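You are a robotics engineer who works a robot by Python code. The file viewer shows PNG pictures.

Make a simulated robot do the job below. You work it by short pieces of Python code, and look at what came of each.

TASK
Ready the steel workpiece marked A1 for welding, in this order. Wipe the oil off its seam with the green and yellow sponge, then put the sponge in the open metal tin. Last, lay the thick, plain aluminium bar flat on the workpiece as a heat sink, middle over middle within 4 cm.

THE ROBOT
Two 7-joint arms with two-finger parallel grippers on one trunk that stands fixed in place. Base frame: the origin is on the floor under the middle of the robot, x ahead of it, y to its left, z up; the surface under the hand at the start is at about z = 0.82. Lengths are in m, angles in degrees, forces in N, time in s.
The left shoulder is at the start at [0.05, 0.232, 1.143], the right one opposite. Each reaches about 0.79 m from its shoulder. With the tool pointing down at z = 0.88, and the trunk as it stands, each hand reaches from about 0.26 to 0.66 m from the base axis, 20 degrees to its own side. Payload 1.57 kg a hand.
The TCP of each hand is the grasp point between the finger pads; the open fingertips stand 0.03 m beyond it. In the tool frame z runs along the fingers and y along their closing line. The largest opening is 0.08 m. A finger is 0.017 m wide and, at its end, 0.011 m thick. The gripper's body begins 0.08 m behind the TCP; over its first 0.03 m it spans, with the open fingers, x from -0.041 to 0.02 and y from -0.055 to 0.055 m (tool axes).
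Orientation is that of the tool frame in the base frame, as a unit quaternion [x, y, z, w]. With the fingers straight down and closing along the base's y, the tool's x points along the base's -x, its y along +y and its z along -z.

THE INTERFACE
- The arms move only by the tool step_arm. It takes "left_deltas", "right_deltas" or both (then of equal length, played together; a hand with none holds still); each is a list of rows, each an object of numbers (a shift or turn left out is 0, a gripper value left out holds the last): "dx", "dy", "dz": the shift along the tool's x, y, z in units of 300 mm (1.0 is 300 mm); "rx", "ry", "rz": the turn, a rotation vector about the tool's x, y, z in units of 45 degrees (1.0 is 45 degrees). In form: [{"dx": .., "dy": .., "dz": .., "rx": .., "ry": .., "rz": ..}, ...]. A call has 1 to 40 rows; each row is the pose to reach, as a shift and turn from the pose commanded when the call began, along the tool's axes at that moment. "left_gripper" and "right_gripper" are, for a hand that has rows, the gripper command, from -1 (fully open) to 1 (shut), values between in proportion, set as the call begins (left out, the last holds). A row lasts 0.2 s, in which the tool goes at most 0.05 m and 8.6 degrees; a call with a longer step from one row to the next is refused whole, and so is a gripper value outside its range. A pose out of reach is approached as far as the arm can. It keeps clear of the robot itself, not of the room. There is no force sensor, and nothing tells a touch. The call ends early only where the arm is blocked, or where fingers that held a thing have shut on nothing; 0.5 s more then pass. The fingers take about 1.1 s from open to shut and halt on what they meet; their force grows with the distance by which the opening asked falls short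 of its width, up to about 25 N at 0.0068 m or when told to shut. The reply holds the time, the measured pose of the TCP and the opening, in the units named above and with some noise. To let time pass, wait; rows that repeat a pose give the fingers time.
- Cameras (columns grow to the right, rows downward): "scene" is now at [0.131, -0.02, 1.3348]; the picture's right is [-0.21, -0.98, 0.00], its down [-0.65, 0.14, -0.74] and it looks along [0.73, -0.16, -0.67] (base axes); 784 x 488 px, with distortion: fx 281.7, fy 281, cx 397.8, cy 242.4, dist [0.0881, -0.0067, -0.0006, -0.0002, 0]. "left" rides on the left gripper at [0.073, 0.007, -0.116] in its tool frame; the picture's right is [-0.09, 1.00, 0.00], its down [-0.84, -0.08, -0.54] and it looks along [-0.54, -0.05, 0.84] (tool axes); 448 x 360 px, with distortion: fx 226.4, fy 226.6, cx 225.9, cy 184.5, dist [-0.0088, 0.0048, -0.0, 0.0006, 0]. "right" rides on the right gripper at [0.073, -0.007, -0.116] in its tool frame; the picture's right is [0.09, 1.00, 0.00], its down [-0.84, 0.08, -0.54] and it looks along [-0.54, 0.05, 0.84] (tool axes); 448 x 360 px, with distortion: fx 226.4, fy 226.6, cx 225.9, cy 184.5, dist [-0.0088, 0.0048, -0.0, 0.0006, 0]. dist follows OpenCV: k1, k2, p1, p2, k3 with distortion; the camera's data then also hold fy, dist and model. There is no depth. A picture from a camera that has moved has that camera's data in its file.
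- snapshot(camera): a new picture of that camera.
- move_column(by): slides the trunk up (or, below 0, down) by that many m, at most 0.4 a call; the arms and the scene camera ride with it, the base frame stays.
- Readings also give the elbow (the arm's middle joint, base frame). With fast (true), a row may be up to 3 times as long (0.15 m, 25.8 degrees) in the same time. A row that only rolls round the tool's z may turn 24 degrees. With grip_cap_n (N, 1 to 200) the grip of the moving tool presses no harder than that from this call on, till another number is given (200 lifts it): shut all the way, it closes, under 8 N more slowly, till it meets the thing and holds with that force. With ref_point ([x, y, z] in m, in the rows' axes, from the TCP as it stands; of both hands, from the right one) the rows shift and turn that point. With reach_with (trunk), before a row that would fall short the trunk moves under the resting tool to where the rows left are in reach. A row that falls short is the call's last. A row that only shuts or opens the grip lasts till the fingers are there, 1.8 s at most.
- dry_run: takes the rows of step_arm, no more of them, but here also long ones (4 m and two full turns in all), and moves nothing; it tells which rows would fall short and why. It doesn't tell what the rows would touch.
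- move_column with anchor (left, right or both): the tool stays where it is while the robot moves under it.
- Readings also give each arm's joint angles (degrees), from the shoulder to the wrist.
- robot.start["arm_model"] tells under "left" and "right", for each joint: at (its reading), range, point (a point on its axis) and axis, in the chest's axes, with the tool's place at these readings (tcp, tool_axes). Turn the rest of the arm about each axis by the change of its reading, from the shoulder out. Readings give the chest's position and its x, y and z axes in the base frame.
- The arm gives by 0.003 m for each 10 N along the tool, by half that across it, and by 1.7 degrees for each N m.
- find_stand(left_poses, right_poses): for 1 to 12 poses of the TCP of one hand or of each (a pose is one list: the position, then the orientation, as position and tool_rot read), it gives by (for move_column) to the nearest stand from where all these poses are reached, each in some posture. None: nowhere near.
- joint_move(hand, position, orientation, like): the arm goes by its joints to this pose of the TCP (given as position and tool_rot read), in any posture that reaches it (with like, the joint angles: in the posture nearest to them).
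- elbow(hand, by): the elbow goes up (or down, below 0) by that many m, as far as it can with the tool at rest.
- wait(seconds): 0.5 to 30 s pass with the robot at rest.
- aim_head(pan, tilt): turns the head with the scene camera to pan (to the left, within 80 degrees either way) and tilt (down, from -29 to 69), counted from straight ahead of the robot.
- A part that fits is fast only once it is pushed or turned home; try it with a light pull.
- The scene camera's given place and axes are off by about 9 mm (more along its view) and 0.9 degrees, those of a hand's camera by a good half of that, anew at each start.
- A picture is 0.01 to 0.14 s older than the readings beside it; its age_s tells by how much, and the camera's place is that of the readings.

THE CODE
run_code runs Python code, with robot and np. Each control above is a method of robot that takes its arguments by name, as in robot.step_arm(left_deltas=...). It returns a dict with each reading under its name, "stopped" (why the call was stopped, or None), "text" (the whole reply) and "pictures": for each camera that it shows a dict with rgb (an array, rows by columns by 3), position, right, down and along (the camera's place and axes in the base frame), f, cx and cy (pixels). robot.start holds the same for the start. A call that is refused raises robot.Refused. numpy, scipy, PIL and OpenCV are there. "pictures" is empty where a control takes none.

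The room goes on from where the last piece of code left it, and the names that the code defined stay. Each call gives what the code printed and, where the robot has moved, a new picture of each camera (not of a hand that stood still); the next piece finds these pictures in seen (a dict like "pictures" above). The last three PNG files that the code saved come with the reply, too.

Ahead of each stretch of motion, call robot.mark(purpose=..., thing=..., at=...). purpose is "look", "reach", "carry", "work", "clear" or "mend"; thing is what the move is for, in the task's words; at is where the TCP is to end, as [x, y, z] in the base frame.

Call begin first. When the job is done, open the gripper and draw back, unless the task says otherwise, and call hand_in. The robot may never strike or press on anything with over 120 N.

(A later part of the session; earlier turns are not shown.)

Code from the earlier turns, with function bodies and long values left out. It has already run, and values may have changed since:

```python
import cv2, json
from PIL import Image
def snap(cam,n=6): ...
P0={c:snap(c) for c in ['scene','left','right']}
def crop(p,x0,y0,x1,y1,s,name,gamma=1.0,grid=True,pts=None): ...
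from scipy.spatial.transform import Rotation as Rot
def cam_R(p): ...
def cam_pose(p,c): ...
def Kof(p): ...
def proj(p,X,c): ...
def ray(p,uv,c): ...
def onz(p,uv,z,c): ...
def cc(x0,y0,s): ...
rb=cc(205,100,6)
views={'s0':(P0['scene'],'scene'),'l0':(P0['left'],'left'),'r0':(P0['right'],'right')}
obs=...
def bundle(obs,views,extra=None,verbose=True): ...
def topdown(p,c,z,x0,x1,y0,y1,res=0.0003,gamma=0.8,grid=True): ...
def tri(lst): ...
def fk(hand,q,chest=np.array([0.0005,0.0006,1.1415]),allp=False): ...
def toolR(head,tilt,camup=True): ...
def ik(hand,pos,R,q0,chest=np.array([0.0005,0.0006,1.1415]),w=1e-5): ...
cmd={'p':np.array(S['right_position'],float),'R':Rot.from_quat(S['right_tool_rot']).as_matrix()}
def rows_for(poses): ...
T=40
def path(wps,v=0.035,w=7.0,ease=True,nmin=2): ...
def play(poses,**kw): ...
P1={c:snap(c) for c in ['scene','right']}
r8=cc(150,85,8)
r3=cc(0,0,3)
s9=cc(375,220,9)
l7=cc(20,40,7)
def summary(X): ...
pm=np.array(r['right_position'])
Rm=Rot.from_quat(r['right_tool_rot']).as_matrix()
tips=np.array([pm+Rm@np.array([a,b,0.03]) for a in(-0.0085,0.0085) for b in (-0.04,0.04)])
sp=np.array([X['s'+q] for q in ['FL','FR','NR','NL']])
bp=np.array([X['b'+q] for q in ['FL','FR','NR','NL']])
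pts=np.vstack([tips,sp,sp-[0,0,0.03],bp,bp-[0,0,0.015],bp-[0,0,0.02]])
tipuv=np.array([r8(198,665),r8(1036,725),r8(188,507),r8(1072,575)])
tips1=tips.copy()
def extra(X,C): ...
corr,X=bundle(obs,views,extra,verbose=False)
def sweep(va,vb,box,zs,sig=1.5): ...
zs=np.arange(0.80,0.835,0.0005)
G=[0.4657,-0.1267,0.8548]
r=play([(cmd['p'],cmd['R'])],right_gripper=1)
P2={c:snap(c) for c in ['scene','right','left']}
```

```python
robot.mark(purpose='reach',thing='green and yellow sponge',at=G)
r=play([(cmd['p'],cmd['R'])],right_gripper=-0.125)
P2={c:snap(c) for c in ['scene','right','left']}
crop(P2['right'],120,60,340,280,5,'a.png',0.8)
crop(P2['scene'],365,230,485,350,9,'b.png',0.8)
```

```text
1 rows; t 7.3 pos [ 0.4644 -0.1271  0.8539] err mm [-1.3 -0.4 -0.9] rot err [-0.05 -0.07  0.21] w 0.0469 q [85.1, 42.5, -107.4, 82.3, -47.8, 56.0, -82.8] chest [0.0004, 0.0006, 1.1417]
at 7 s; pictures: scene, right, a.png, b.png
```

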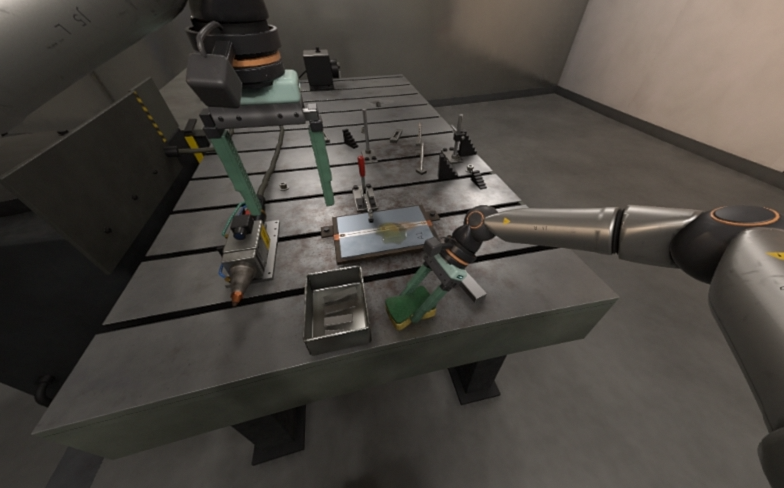

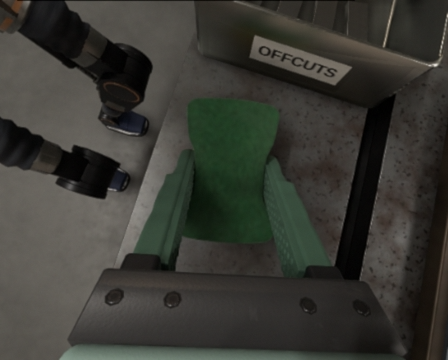

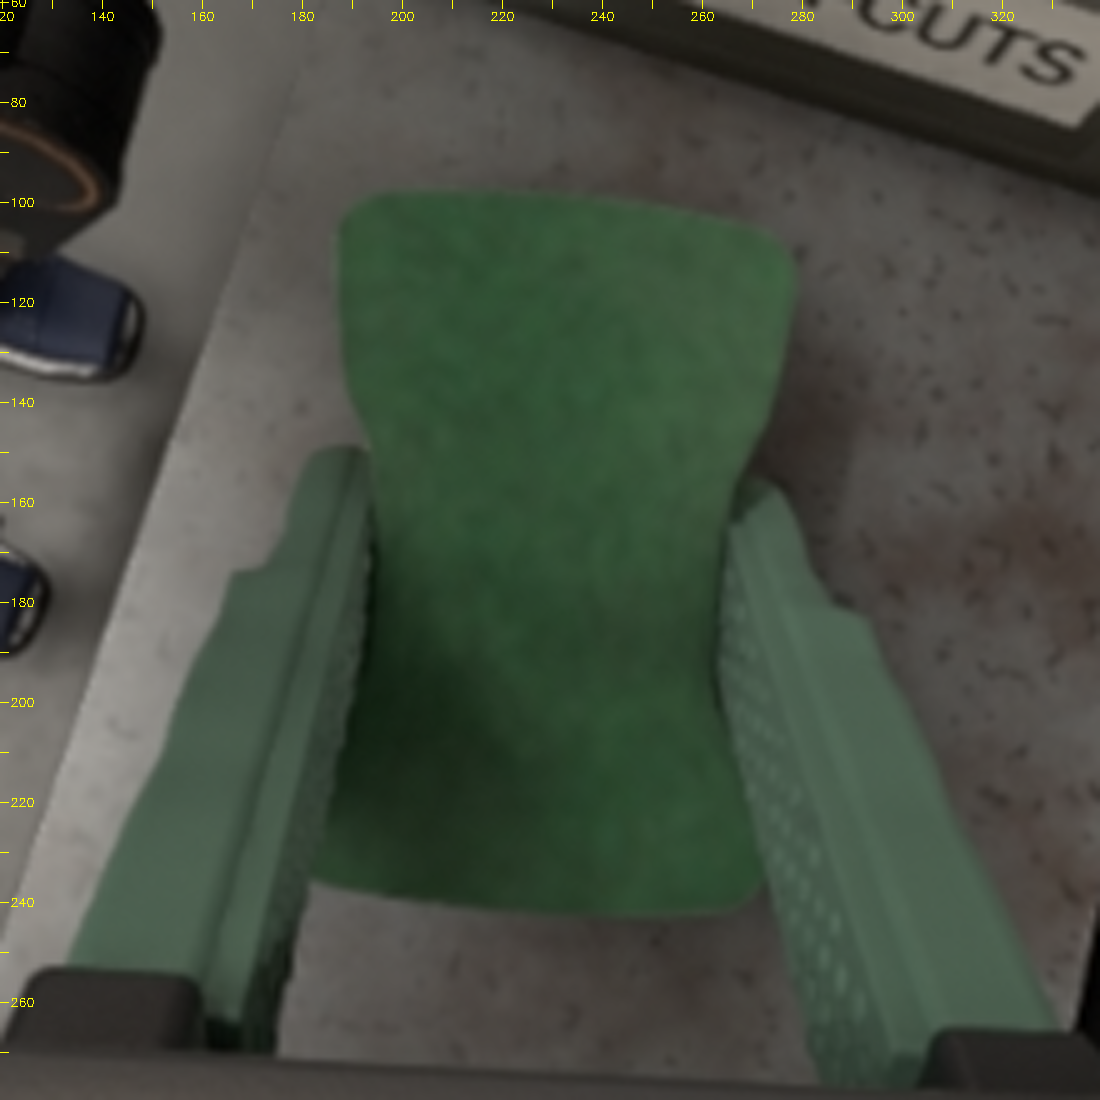

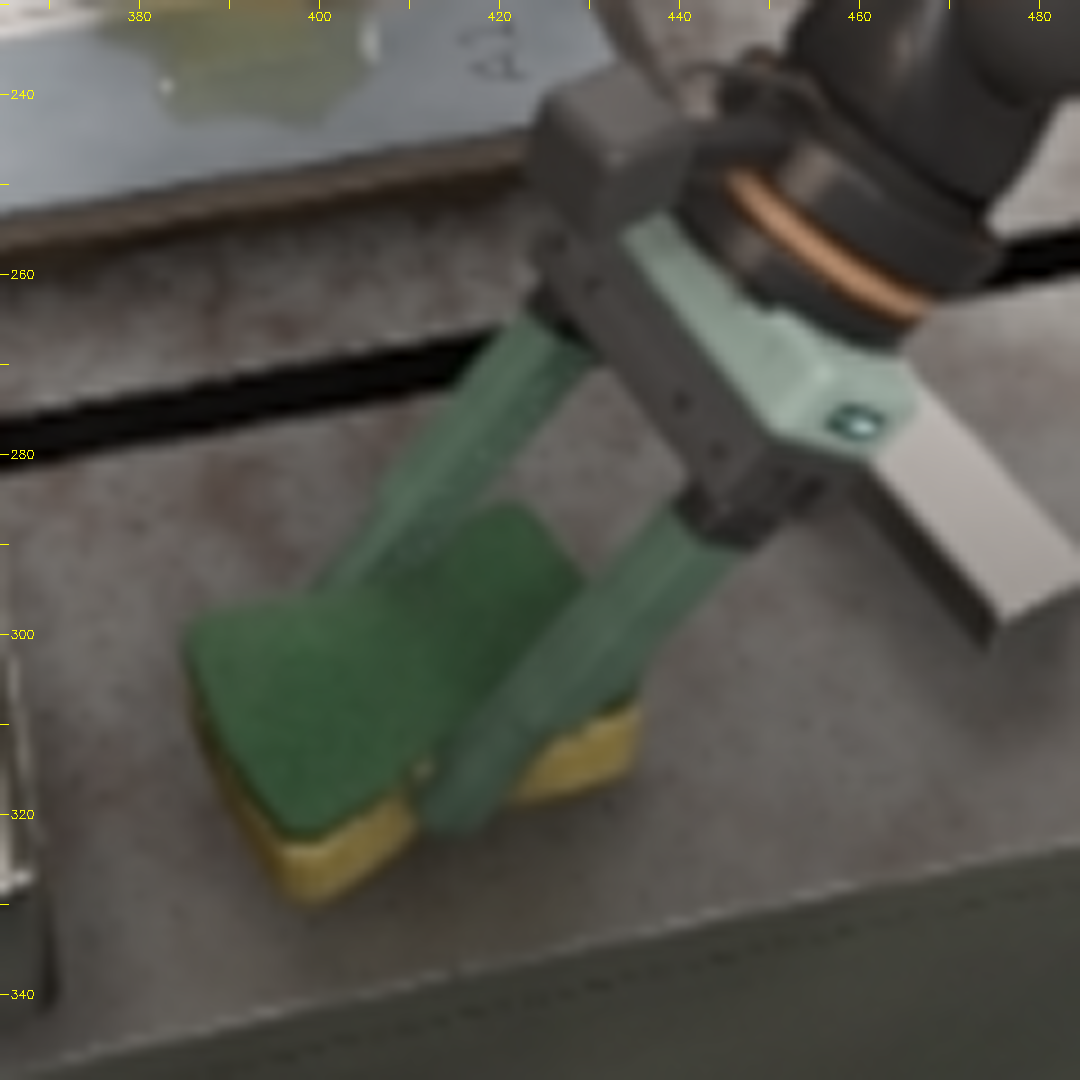

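```python
robot.mark(purpose='carry',thing='green and yellow sponge',at=[0.703,-0.203,0.867])
r=play(path([([0.485,-0.135,0.895],toolR(90,T)),([0.60,-0.175,0.91],toolR(42,T)),([0.70,-0.203,0.895],toolR(0,T))],v=0.035,w=7.5))
P3={c:snap(c) for c in ['scene','right','left']}
crop(P3['right'],100,0,448,300,4,'a.png',0.8)
crop(P3['scene'],315,150,475,280,8,'b.png',0.8)
Image.fromarray(topdown(P3['right'],corr['right'],0.8357,0.62,0.88,-0.26,0.04)).save('c.png')
```

```text
15 rows; t 10.7 pos [ 0.6996 -0.2019  0.8954] err mm [-0.4  1.1  0.4] rot err [ 0.07 -0.13  0.15] w 0.0465 q [96.8, 21.6, -125.0, 60.1, -101.8, 35.5, 54.9] chest [0.0005, 0.0006, 1.1419]
at 11 s; pictures: scene, right, a.png, b.png, c.png
```

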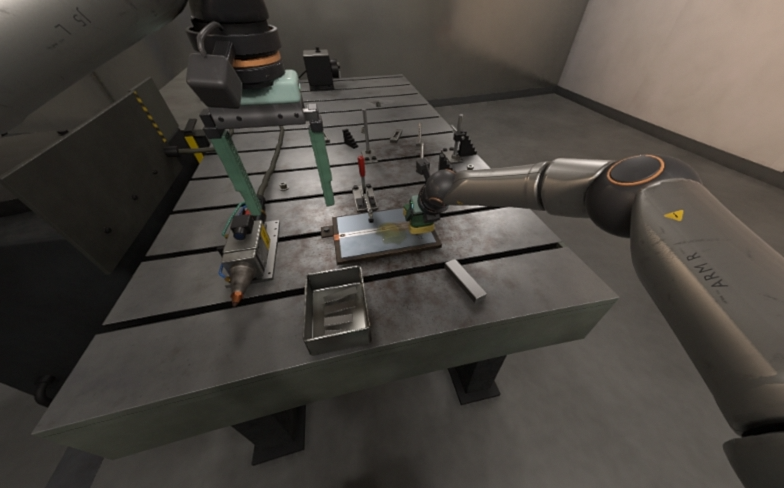

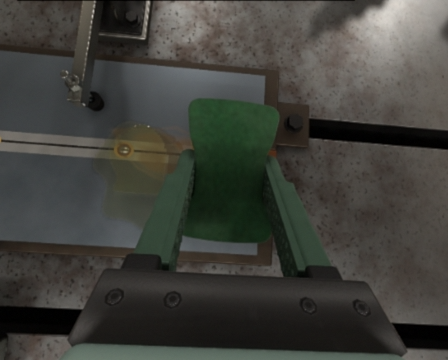

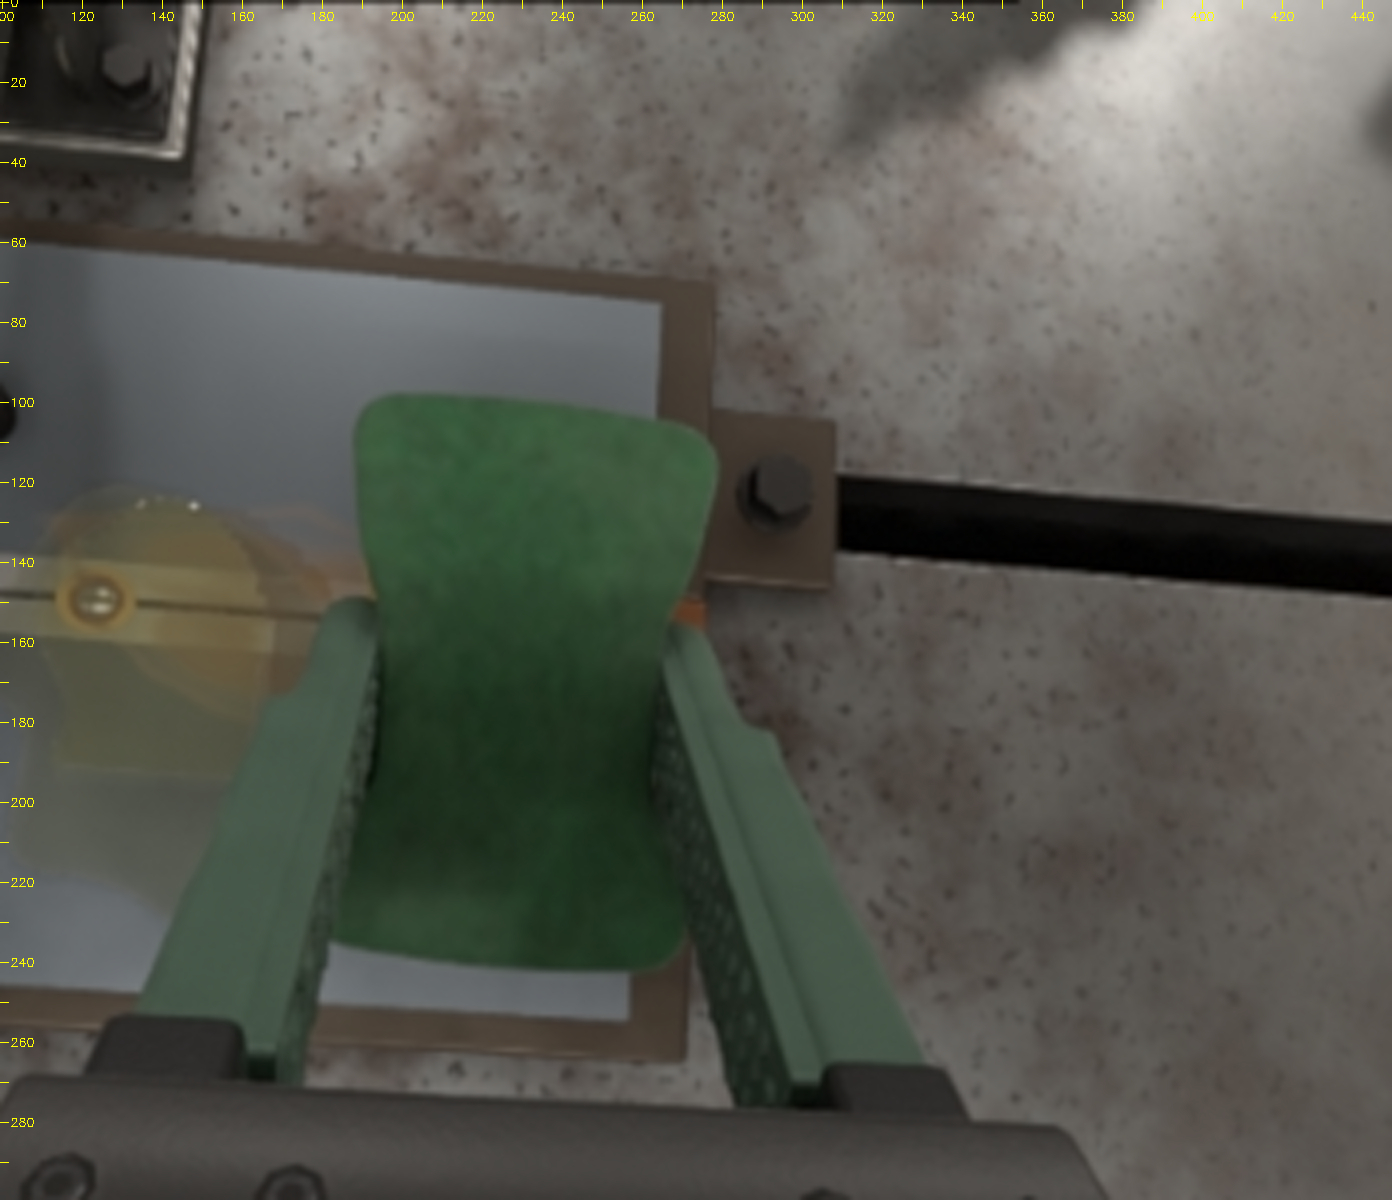

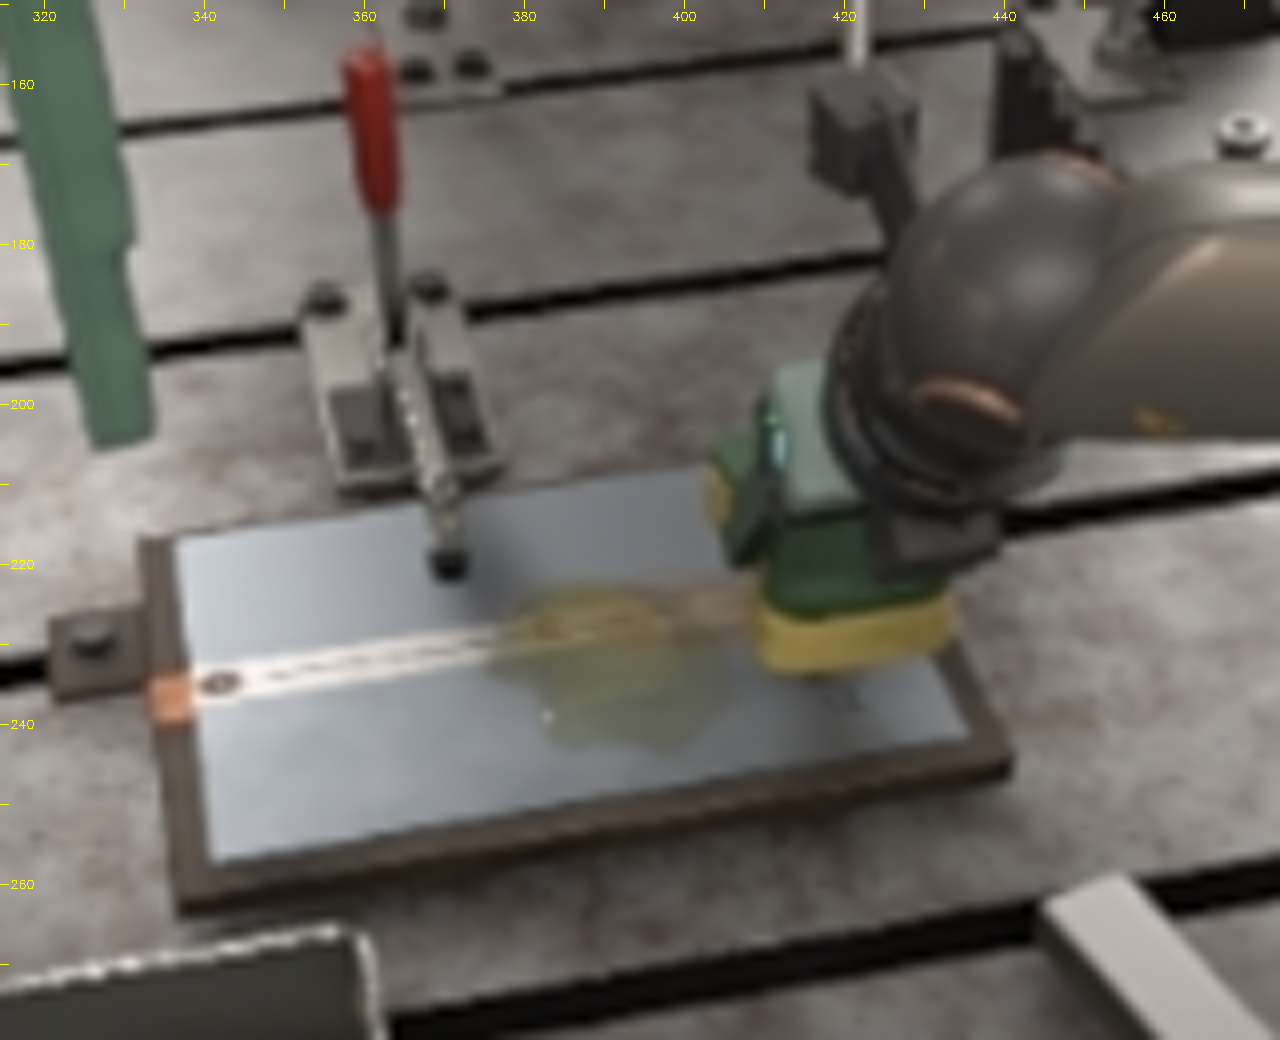

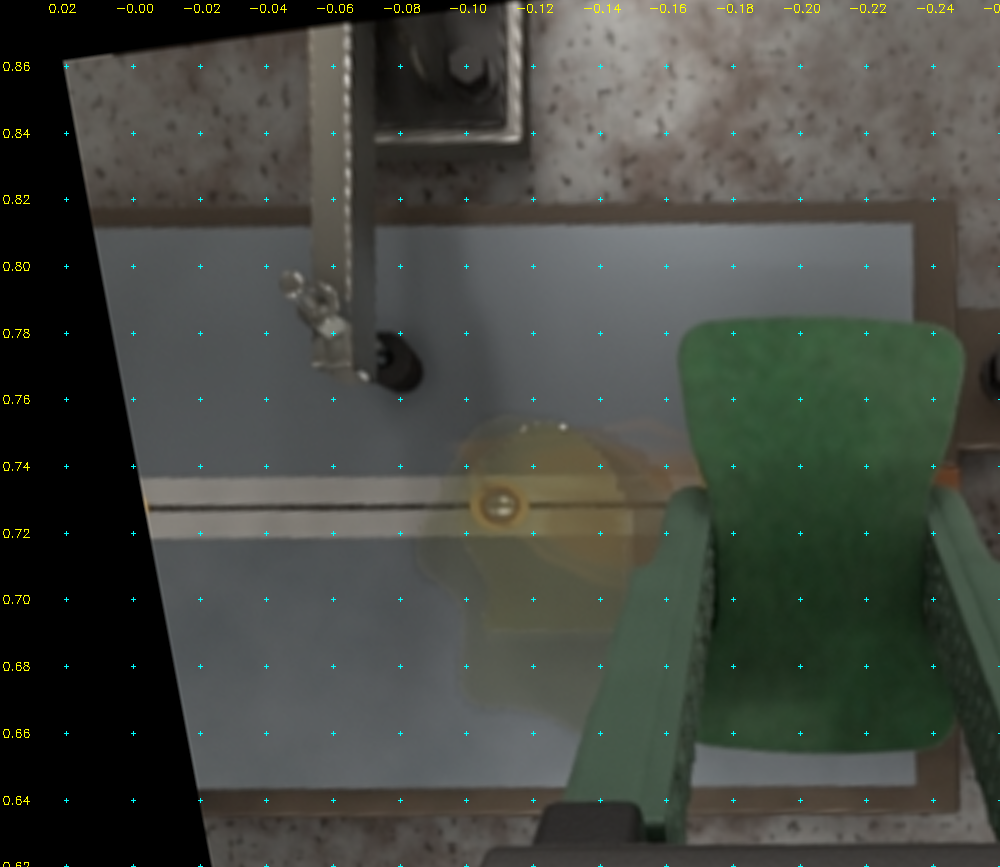

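```python
R0=toolR(0,T); ZW=0.8670
robot.mark(purpose='work',thing='oil on the seam of the steel workpiece A1',at=[0.688,-0.06,ZW])
a=path([([0.707,-0.200,ZW],R0)],v=0.012)
save=dict(cmd); cmd['p']=np.array(a[-1][0])
b=path([([0.708,-0.16,ZW],R0),([0.707,-0.129,ZW],R0),([0.689,-0.122,ZW],R0),([0.688,-0.10,ZW],R0),([0.688,-0.06,ZW],R0)],v=0.008)
cmd.update(save)
r=play(a+b)
P4={c:snap(c) for c in ['scene','right','left']}
crop(P4['scene'],315,150,475,280,8,'b.png',0.8)
Image.fromarray(topdown(P4['right'],corr['right'],0.8357,0.62,0.88,-0.26,0.04)).save('c.png')
```

```text
25 rows; t 16.0 pos [ 0.6868 -0.0591  0.8689] err mm [-1.2  0.9  1.9] rot err [ 0.07 -0.13  0.15] w 0.0466 q [90.1, 2.4, -120.6, 49.7, -108.9, 42.9, 66.8] chest [0.0002, 0.0006, 1.1415]
at 16 s; pictures: scene, right, b.png, c.png
```

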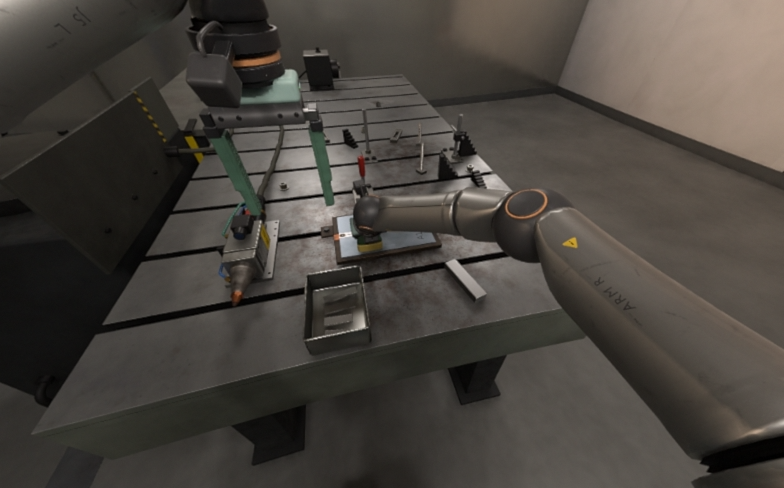

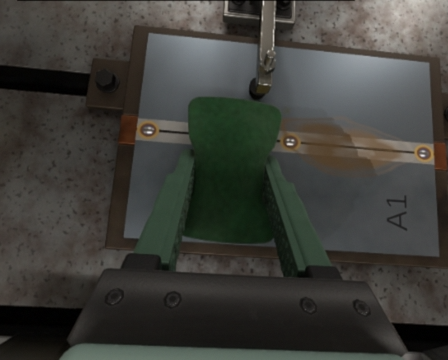

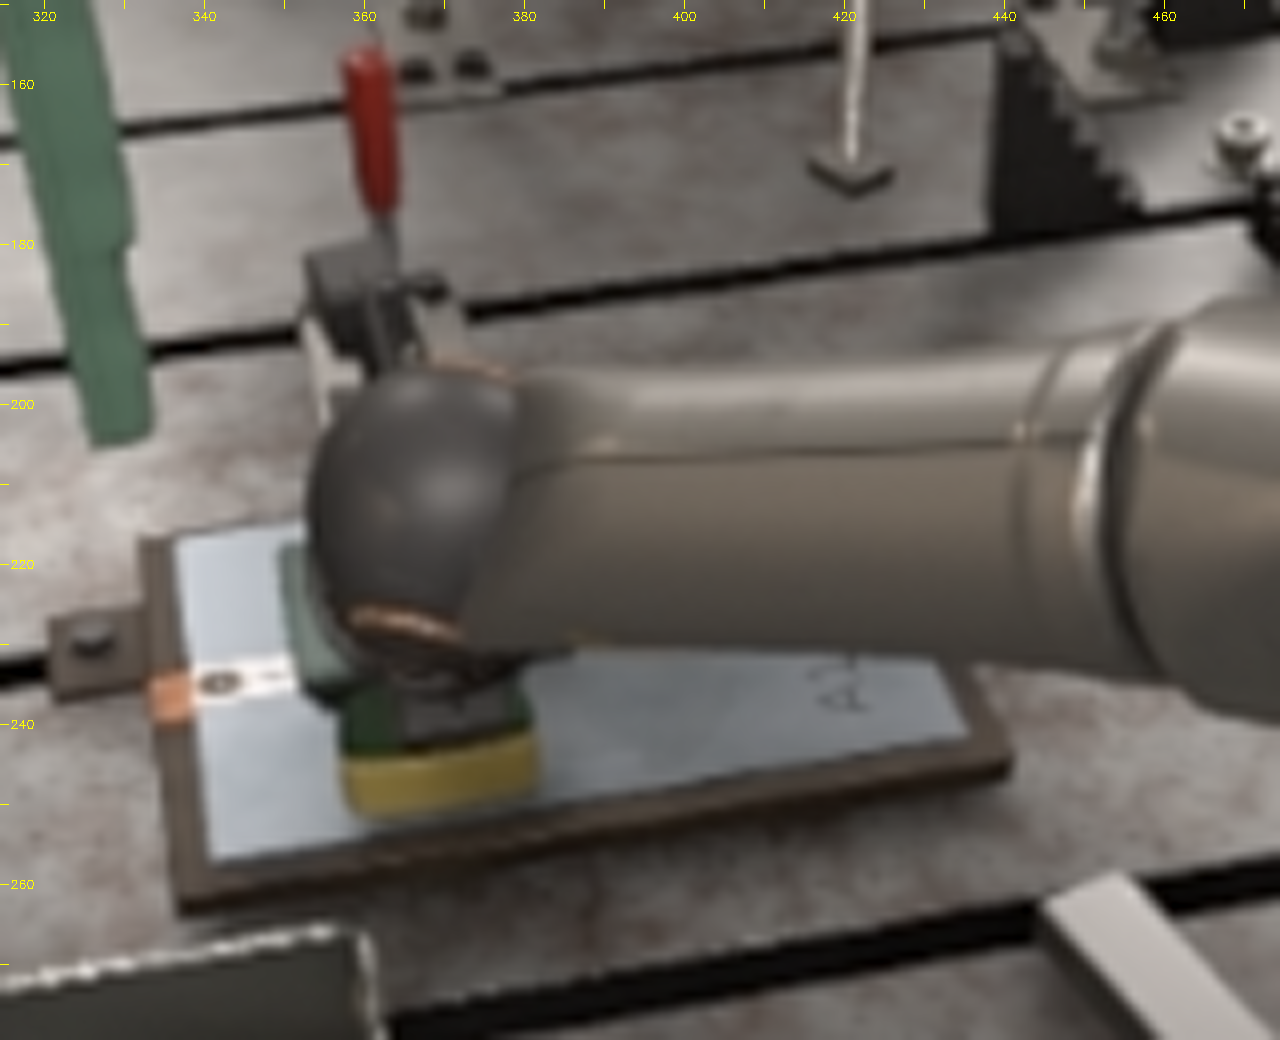

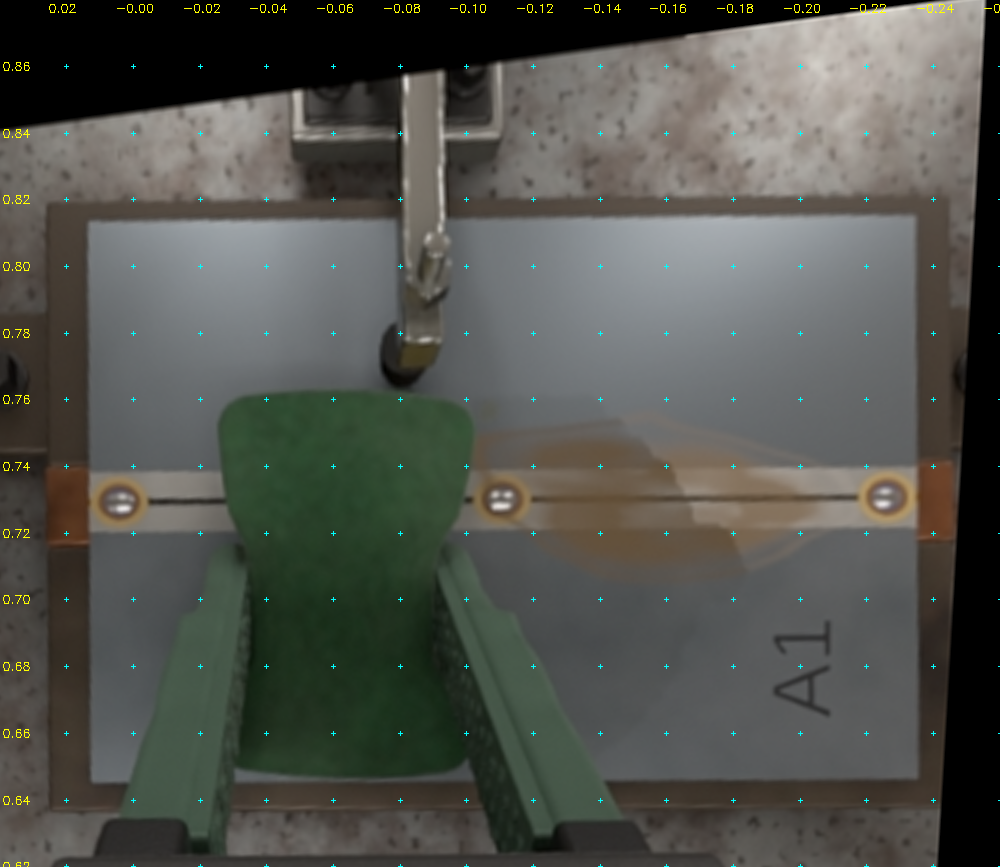

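```python
def enh(p,c,box,res=0.0002,gain=4,z=0.8357):
    im=topdown(p,c,z,*box,res=res,gamma=1,grid=False).astype(np.float32)
    med=np.median(im.reshape(-1,3),0)
    im=np.clip((im/med-1)*gain*128+128,0,255).astype(np.uint8).copy()
    x0,x1,y0,y1=box
    for x in np.arange(np.ceil(x0/0.02)*0.02,x1,0.02): cv2.putText(im,'%.2f'%x,(2,int((x1-x)/res)+4),0,0.4,(255,255,0),1)
    for y in np.arange(np.ceil(y0/0.02)*0.02,y1,0.02): cv2.putText(im,'%.2f'%y,(int((y1-y)/res)-18,12),0,0.4,(255,255,0),1)
    return im
P4['right']=snap('right',16)
Image.fromarray(enh(P4['right'],corr['right'],(0.64,0.80,-0.24,-0.04),gain=3)).save('a.png')
Image.fromarray(enh(P3['right'],corr['right'],(0.64,0.80,-0.24,-0.04),gain=3)).save('b.png')
crop(P4['left'],100,130,260,260,7,'c.png',0.8)
for i in range(3): print(robot.snapshot(camera='right')['pictures']['right']['position'])
print(cmd['p']+cmd['R']@np.array([0.073,-0.007,-0.116]))
print(P3['right']['position']-(np.array([0.70,-0.203,0.895])+R0@np.array([0.073,-0.007,-0.116])))
```

```text
[ 0.6687 -0.0534  1.0067]
[ 0.6687 -0.0534  1.0067]
[ 0.6687 -0.0534  1.0067]
[ 0.66935788 -0.053       1.00278465]
[-0.00185788  0.0007      0.00211535]
at 16 s; pictures: a.png, b.png, c.png
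```

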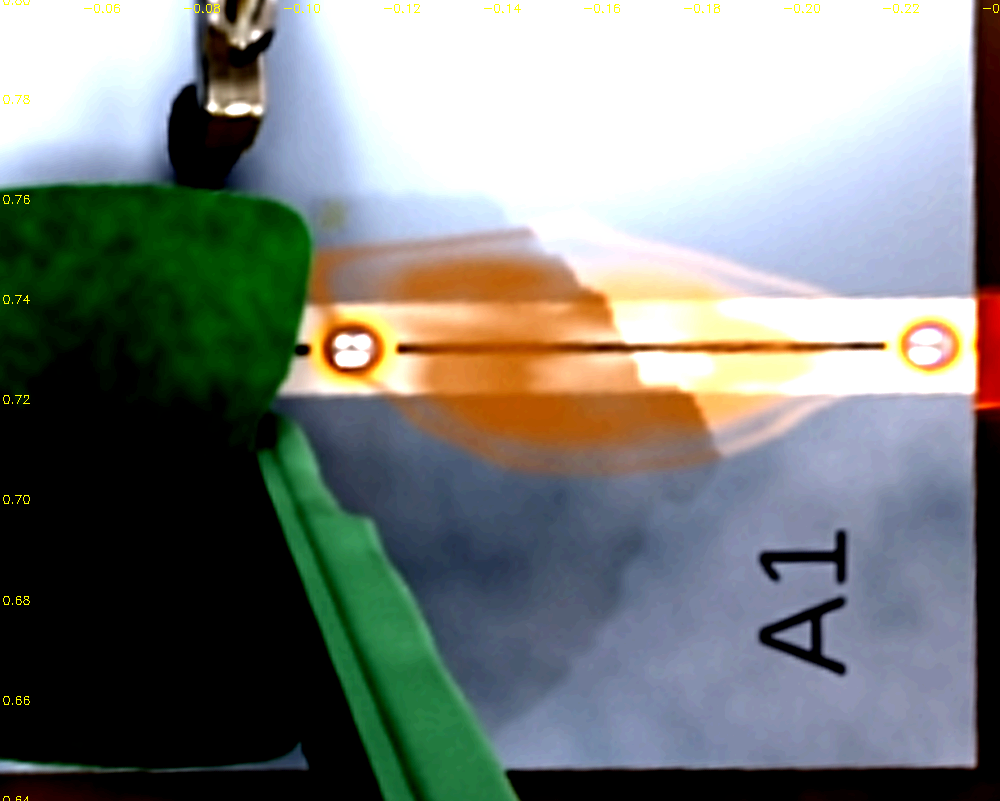

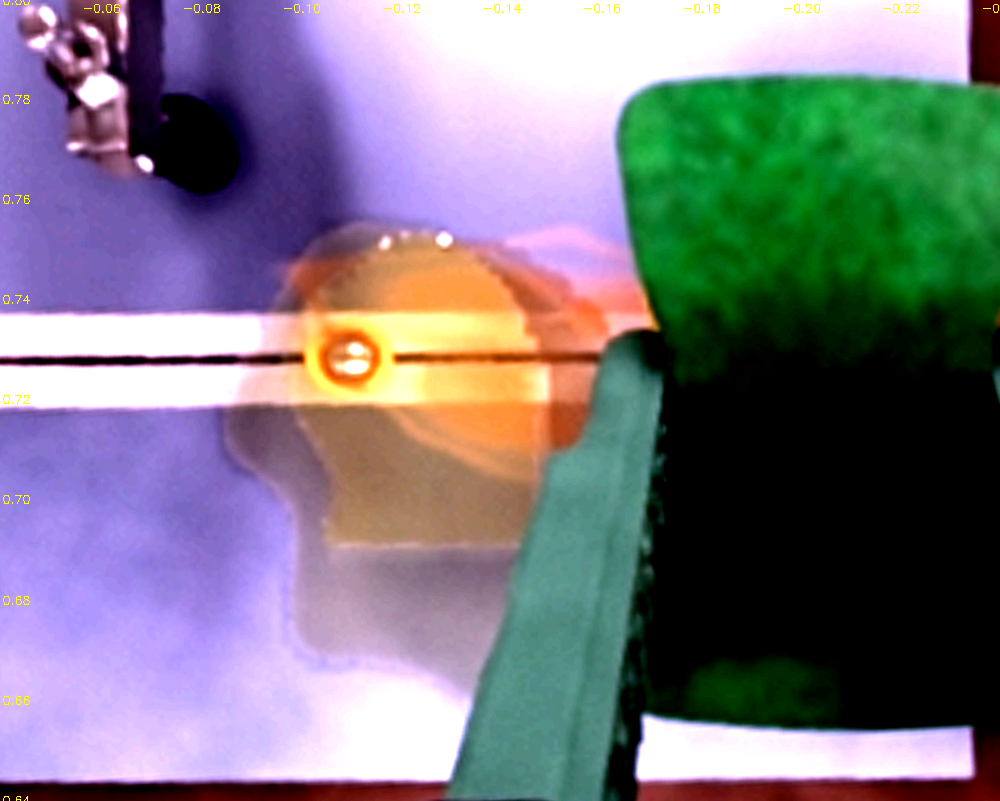

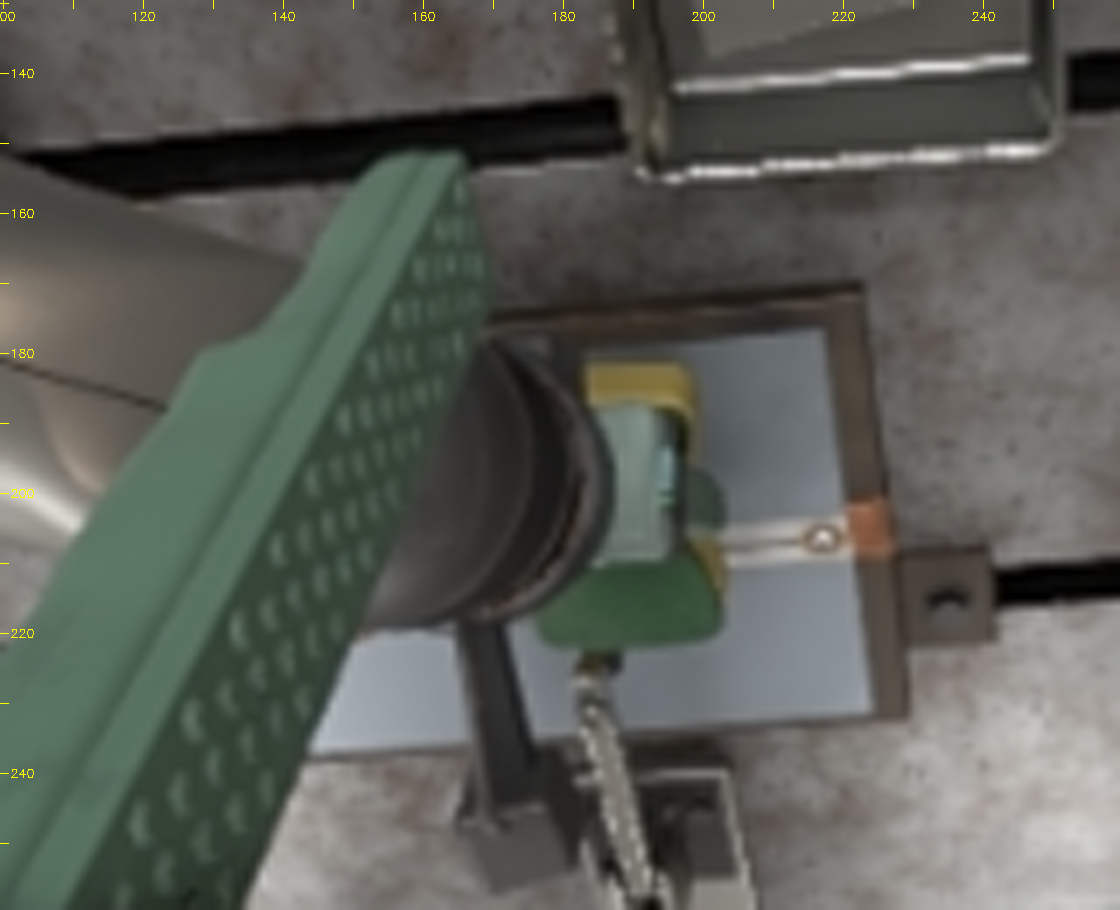

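```python
ZW=0.866
robot.mark(purpose='work',thing='oil on the seam of the steel workpiece A1',at=[0.71,-0.2,ZW])
r=play(path([([0.688,-0.10,ZW],R0),([0.689,-0.122,ZW],R0),([0.700,-0.1265,ZW],R0),([0.716,-0.128,ZW],R0),([0.715,-0.16,ZW],R0),([0.71,-0.2,ZW],R0)],v=0.009))
P5={c:snap(c,12) for c in ['scene','right','left']}
Image.fromarray(enh(P5['right'],corr['right'],(0.64,0.80,-0.2,0.02),gain=3)).save('a.png')
crop(P5['scene'],315,150,475,280,8,'b.png',0.8)
Image.fromarray(topdown(P5['right'],corr['right'],0.8357,0.62,0.88,-0.26,0.04)).save('c.png')
```

```text
20 rows; t 20.3 pos [ 0.7093 -0.197   0.8678] err mm [-0.7  3.   1.8] rot err [ 0.35 -0.35  0.37] w 0.0466 q [90.4, 19.1, -120.4, 52.7, -103.4, 34.6, 51.4] chest [0.0002, 0.0007, 1.1416]
at 20 s; pictures: scene, right, a.png, b.png, c.png
```

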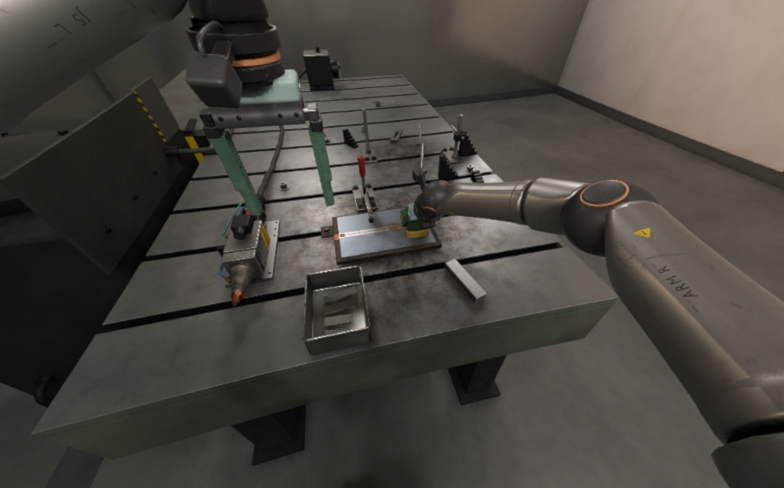

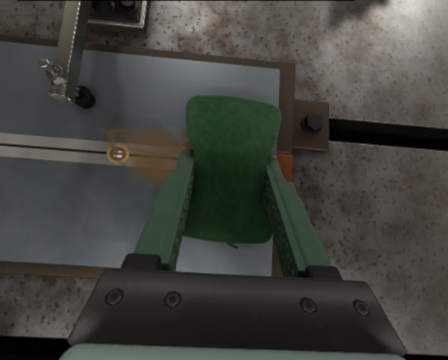

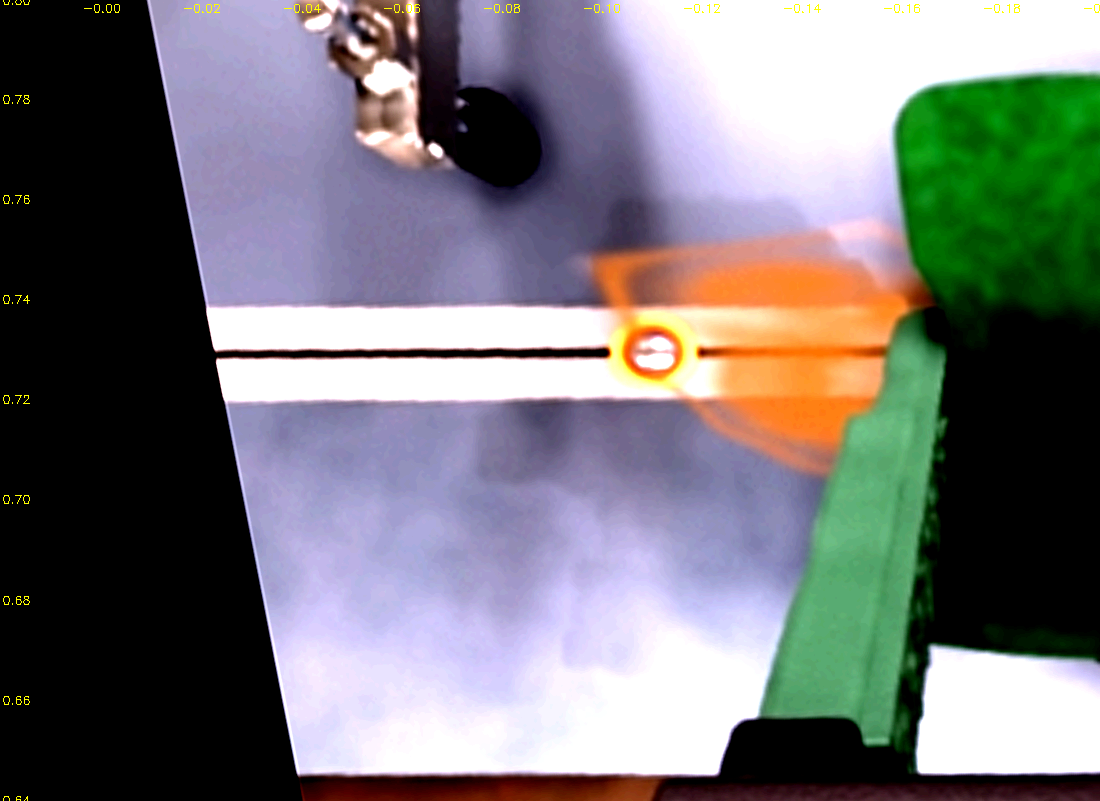

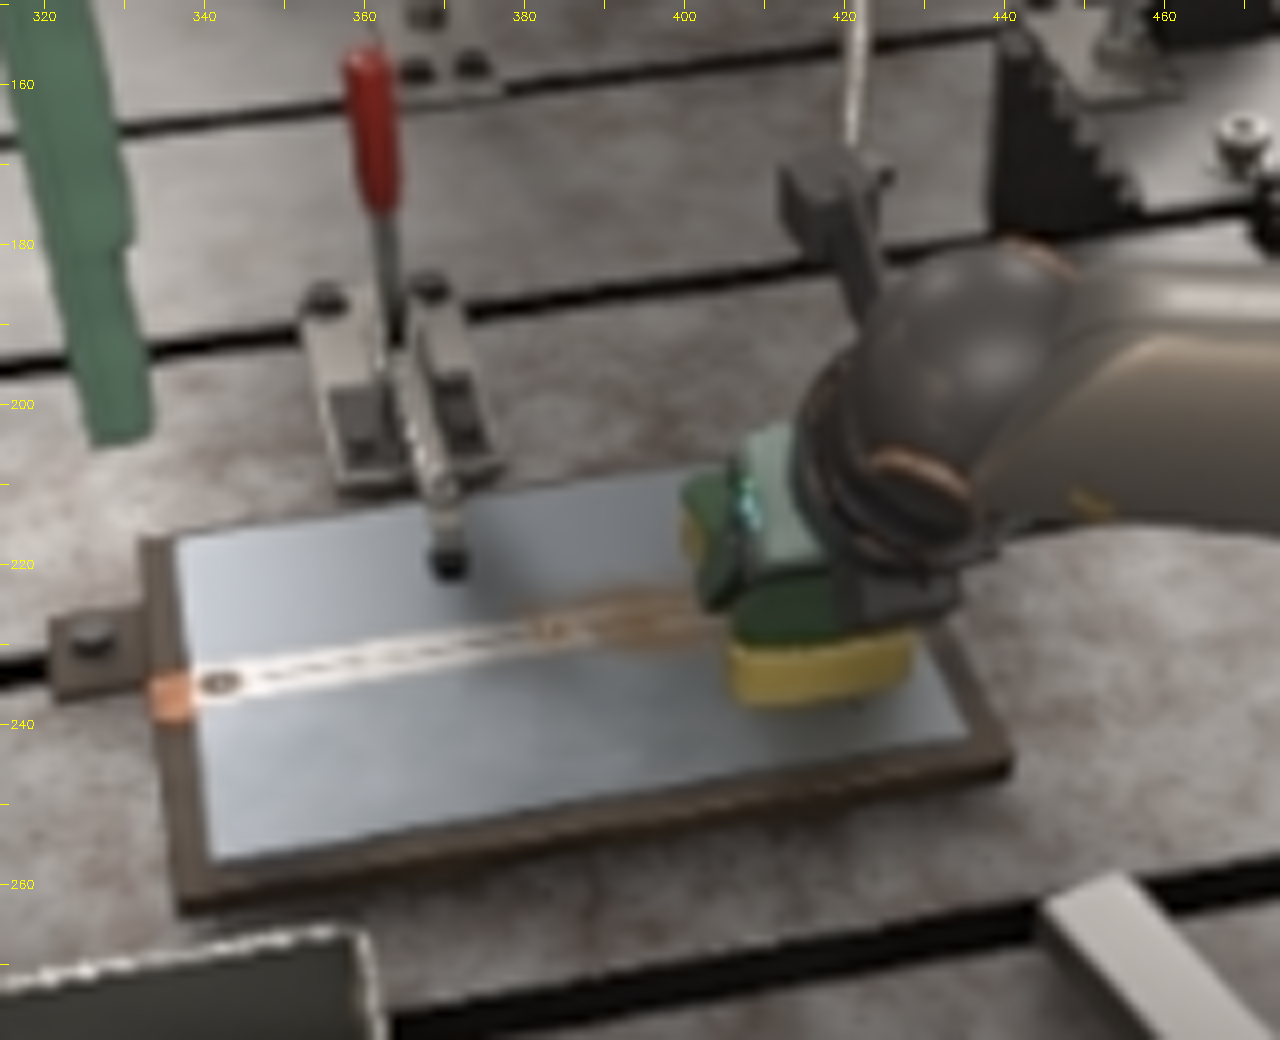

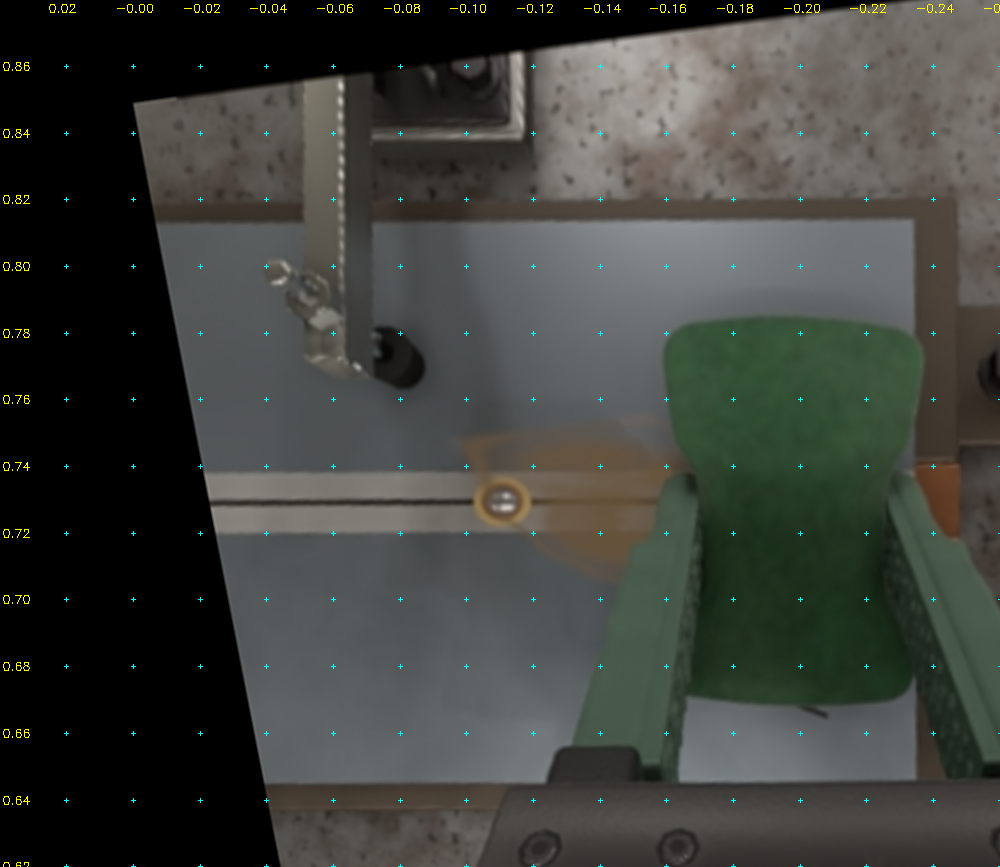

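```python
def chroma(p,c,box,res=0.0004):
    im=topdown(p,c,0.8357,*box,res=res,gamma=1,grid=False).astype(np.float32)+1
    return np.log(im[...,0]/im[...,2]), np.log(im[...,1]/im[...,2]), im
box=(0.69,0.775,-0.225,-0.07)
ims=[]
for nm,p,c in [('r3',P3['right'],'right'),('r4',P4['right'],'right'),('r5',P5['right'],'right'),('s0',P0['scene'],'scene'),('s3',P3['scene'],'scene'),('s5',P5['scene'],'scene')]:
    a,g,_=chroma(p,corr[c],box)
    ref=chroma(p,corr[c],(0.765,0.775,-0.155,-0.135))[0].mean()
    print(nm,'ring',round(float(chroma(p,corr[c],(0.744,0.757,-0.158,-0.15))[0].mean()-ref),3),'core',round(float(chroma(p,corr[c],(0.740,0.745,-0.14,-0.13))[0].mean()-ref),3),'core2',round(float(chroma(p,corr[c],(0.714,0.718,-0.145,-0.138))[0].mean()-ref),3))
    ims.append(cv2.applyColorMap(np.clip((a-ref+0.05)/0.7*255,0,255).astype(np.uint8),cv2.COLORMAP_TURBO)[...,::-1])
Image.fromarray(np.vstack([np.hstack(ims[:3]),np.hstack(ims[3:])])).save('a.png')
```

```text
r3 ring 0.109 core 0.636 core2 0.675
r4 ring 0.155 core 0.571 core2 0.655
r5 ring 0.147 core 0.63 core2 0.701
s0 ring 0.155 core 0.577 core2 0.575
s3 ring 0.166 core 0.568 core2 0.567
s5 ring 0.178 core 0.426 core2 0.455
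at 20 s; pictures: a.png
```

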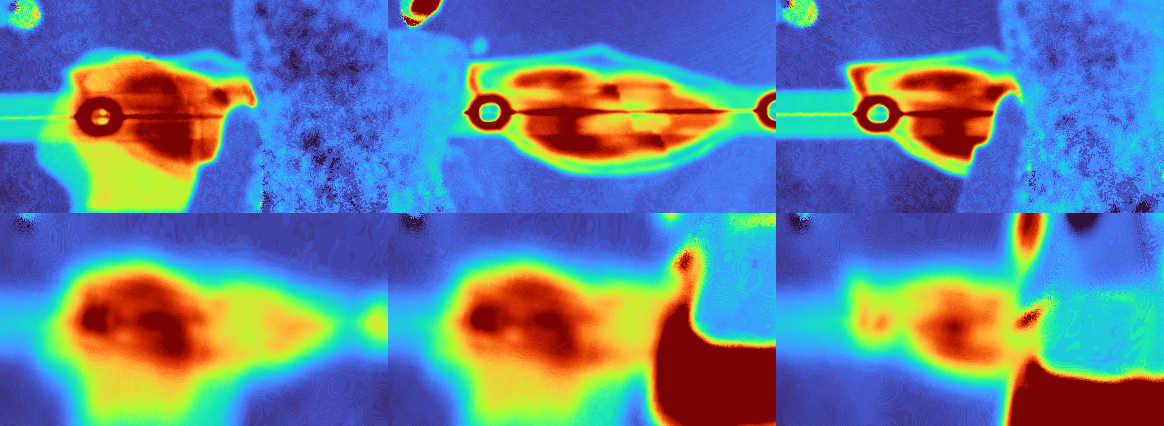

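```python
box=(0.635,0.82,-0.245,0.02)
ims=[]
for nm,p,c in [('r4',P4['right'],'right'),('r5',P5['right'],'right'),('s0',P0['scene'],'scene'),('s5',P5['scene'],'scene')]:
    a,g,_=chroma(p,corr[c],box)
    ref=chroma(p,corr[c],(0.785,0.80,-0.155,-0.135))[1].mean()
    g=cv2.GaussianBlur(g,None,1.5)
    ims.append(cv2.applyColorMap(np.clip((g-ref+0.04)/0.25*255,0,255).astype(np.uint8),cv2.COLORMAP_TURBO)[...,::-1])
Image.fromarray(np.vstack([np.hstack(ims[:2]),np.hstack(ims[2:])])).save('a.png')
for nm,p in [('r3',P3['right']),('r4',P4['right']),('r5',P5['right'])]:
    im=chroma(p,corr['right'],(0.752,0.77,-0.132,-0.118),res=0.001)[2]
    print(nm,np.round(im.mean((1,2))/im[0].mean(),3))
```

```text
r3 [1.    0.996 0.991 0.984 0.98  0.974 0.969 0.962 0.958 0.954 0.954 0.952
 0.947 0.936 0.914 0.897 0.903 0.953 1.001]
r4 [1.    0.994 0.99  0.985 0.979 0.974 0.967 0.961 0.946 0.917 0.893 0.881
 0.876 0.872 0.866 0.86  0.855 0.832 0.788]
r5 [1.    0.995 0.99  0.984 0.979 0.975 0.97  0.966 0.959 0.943 0.918 0.898
 0.888 0.883 0.879 0.873 0.869 0.864 0.856]
at 20 s; pictures: a.png
```

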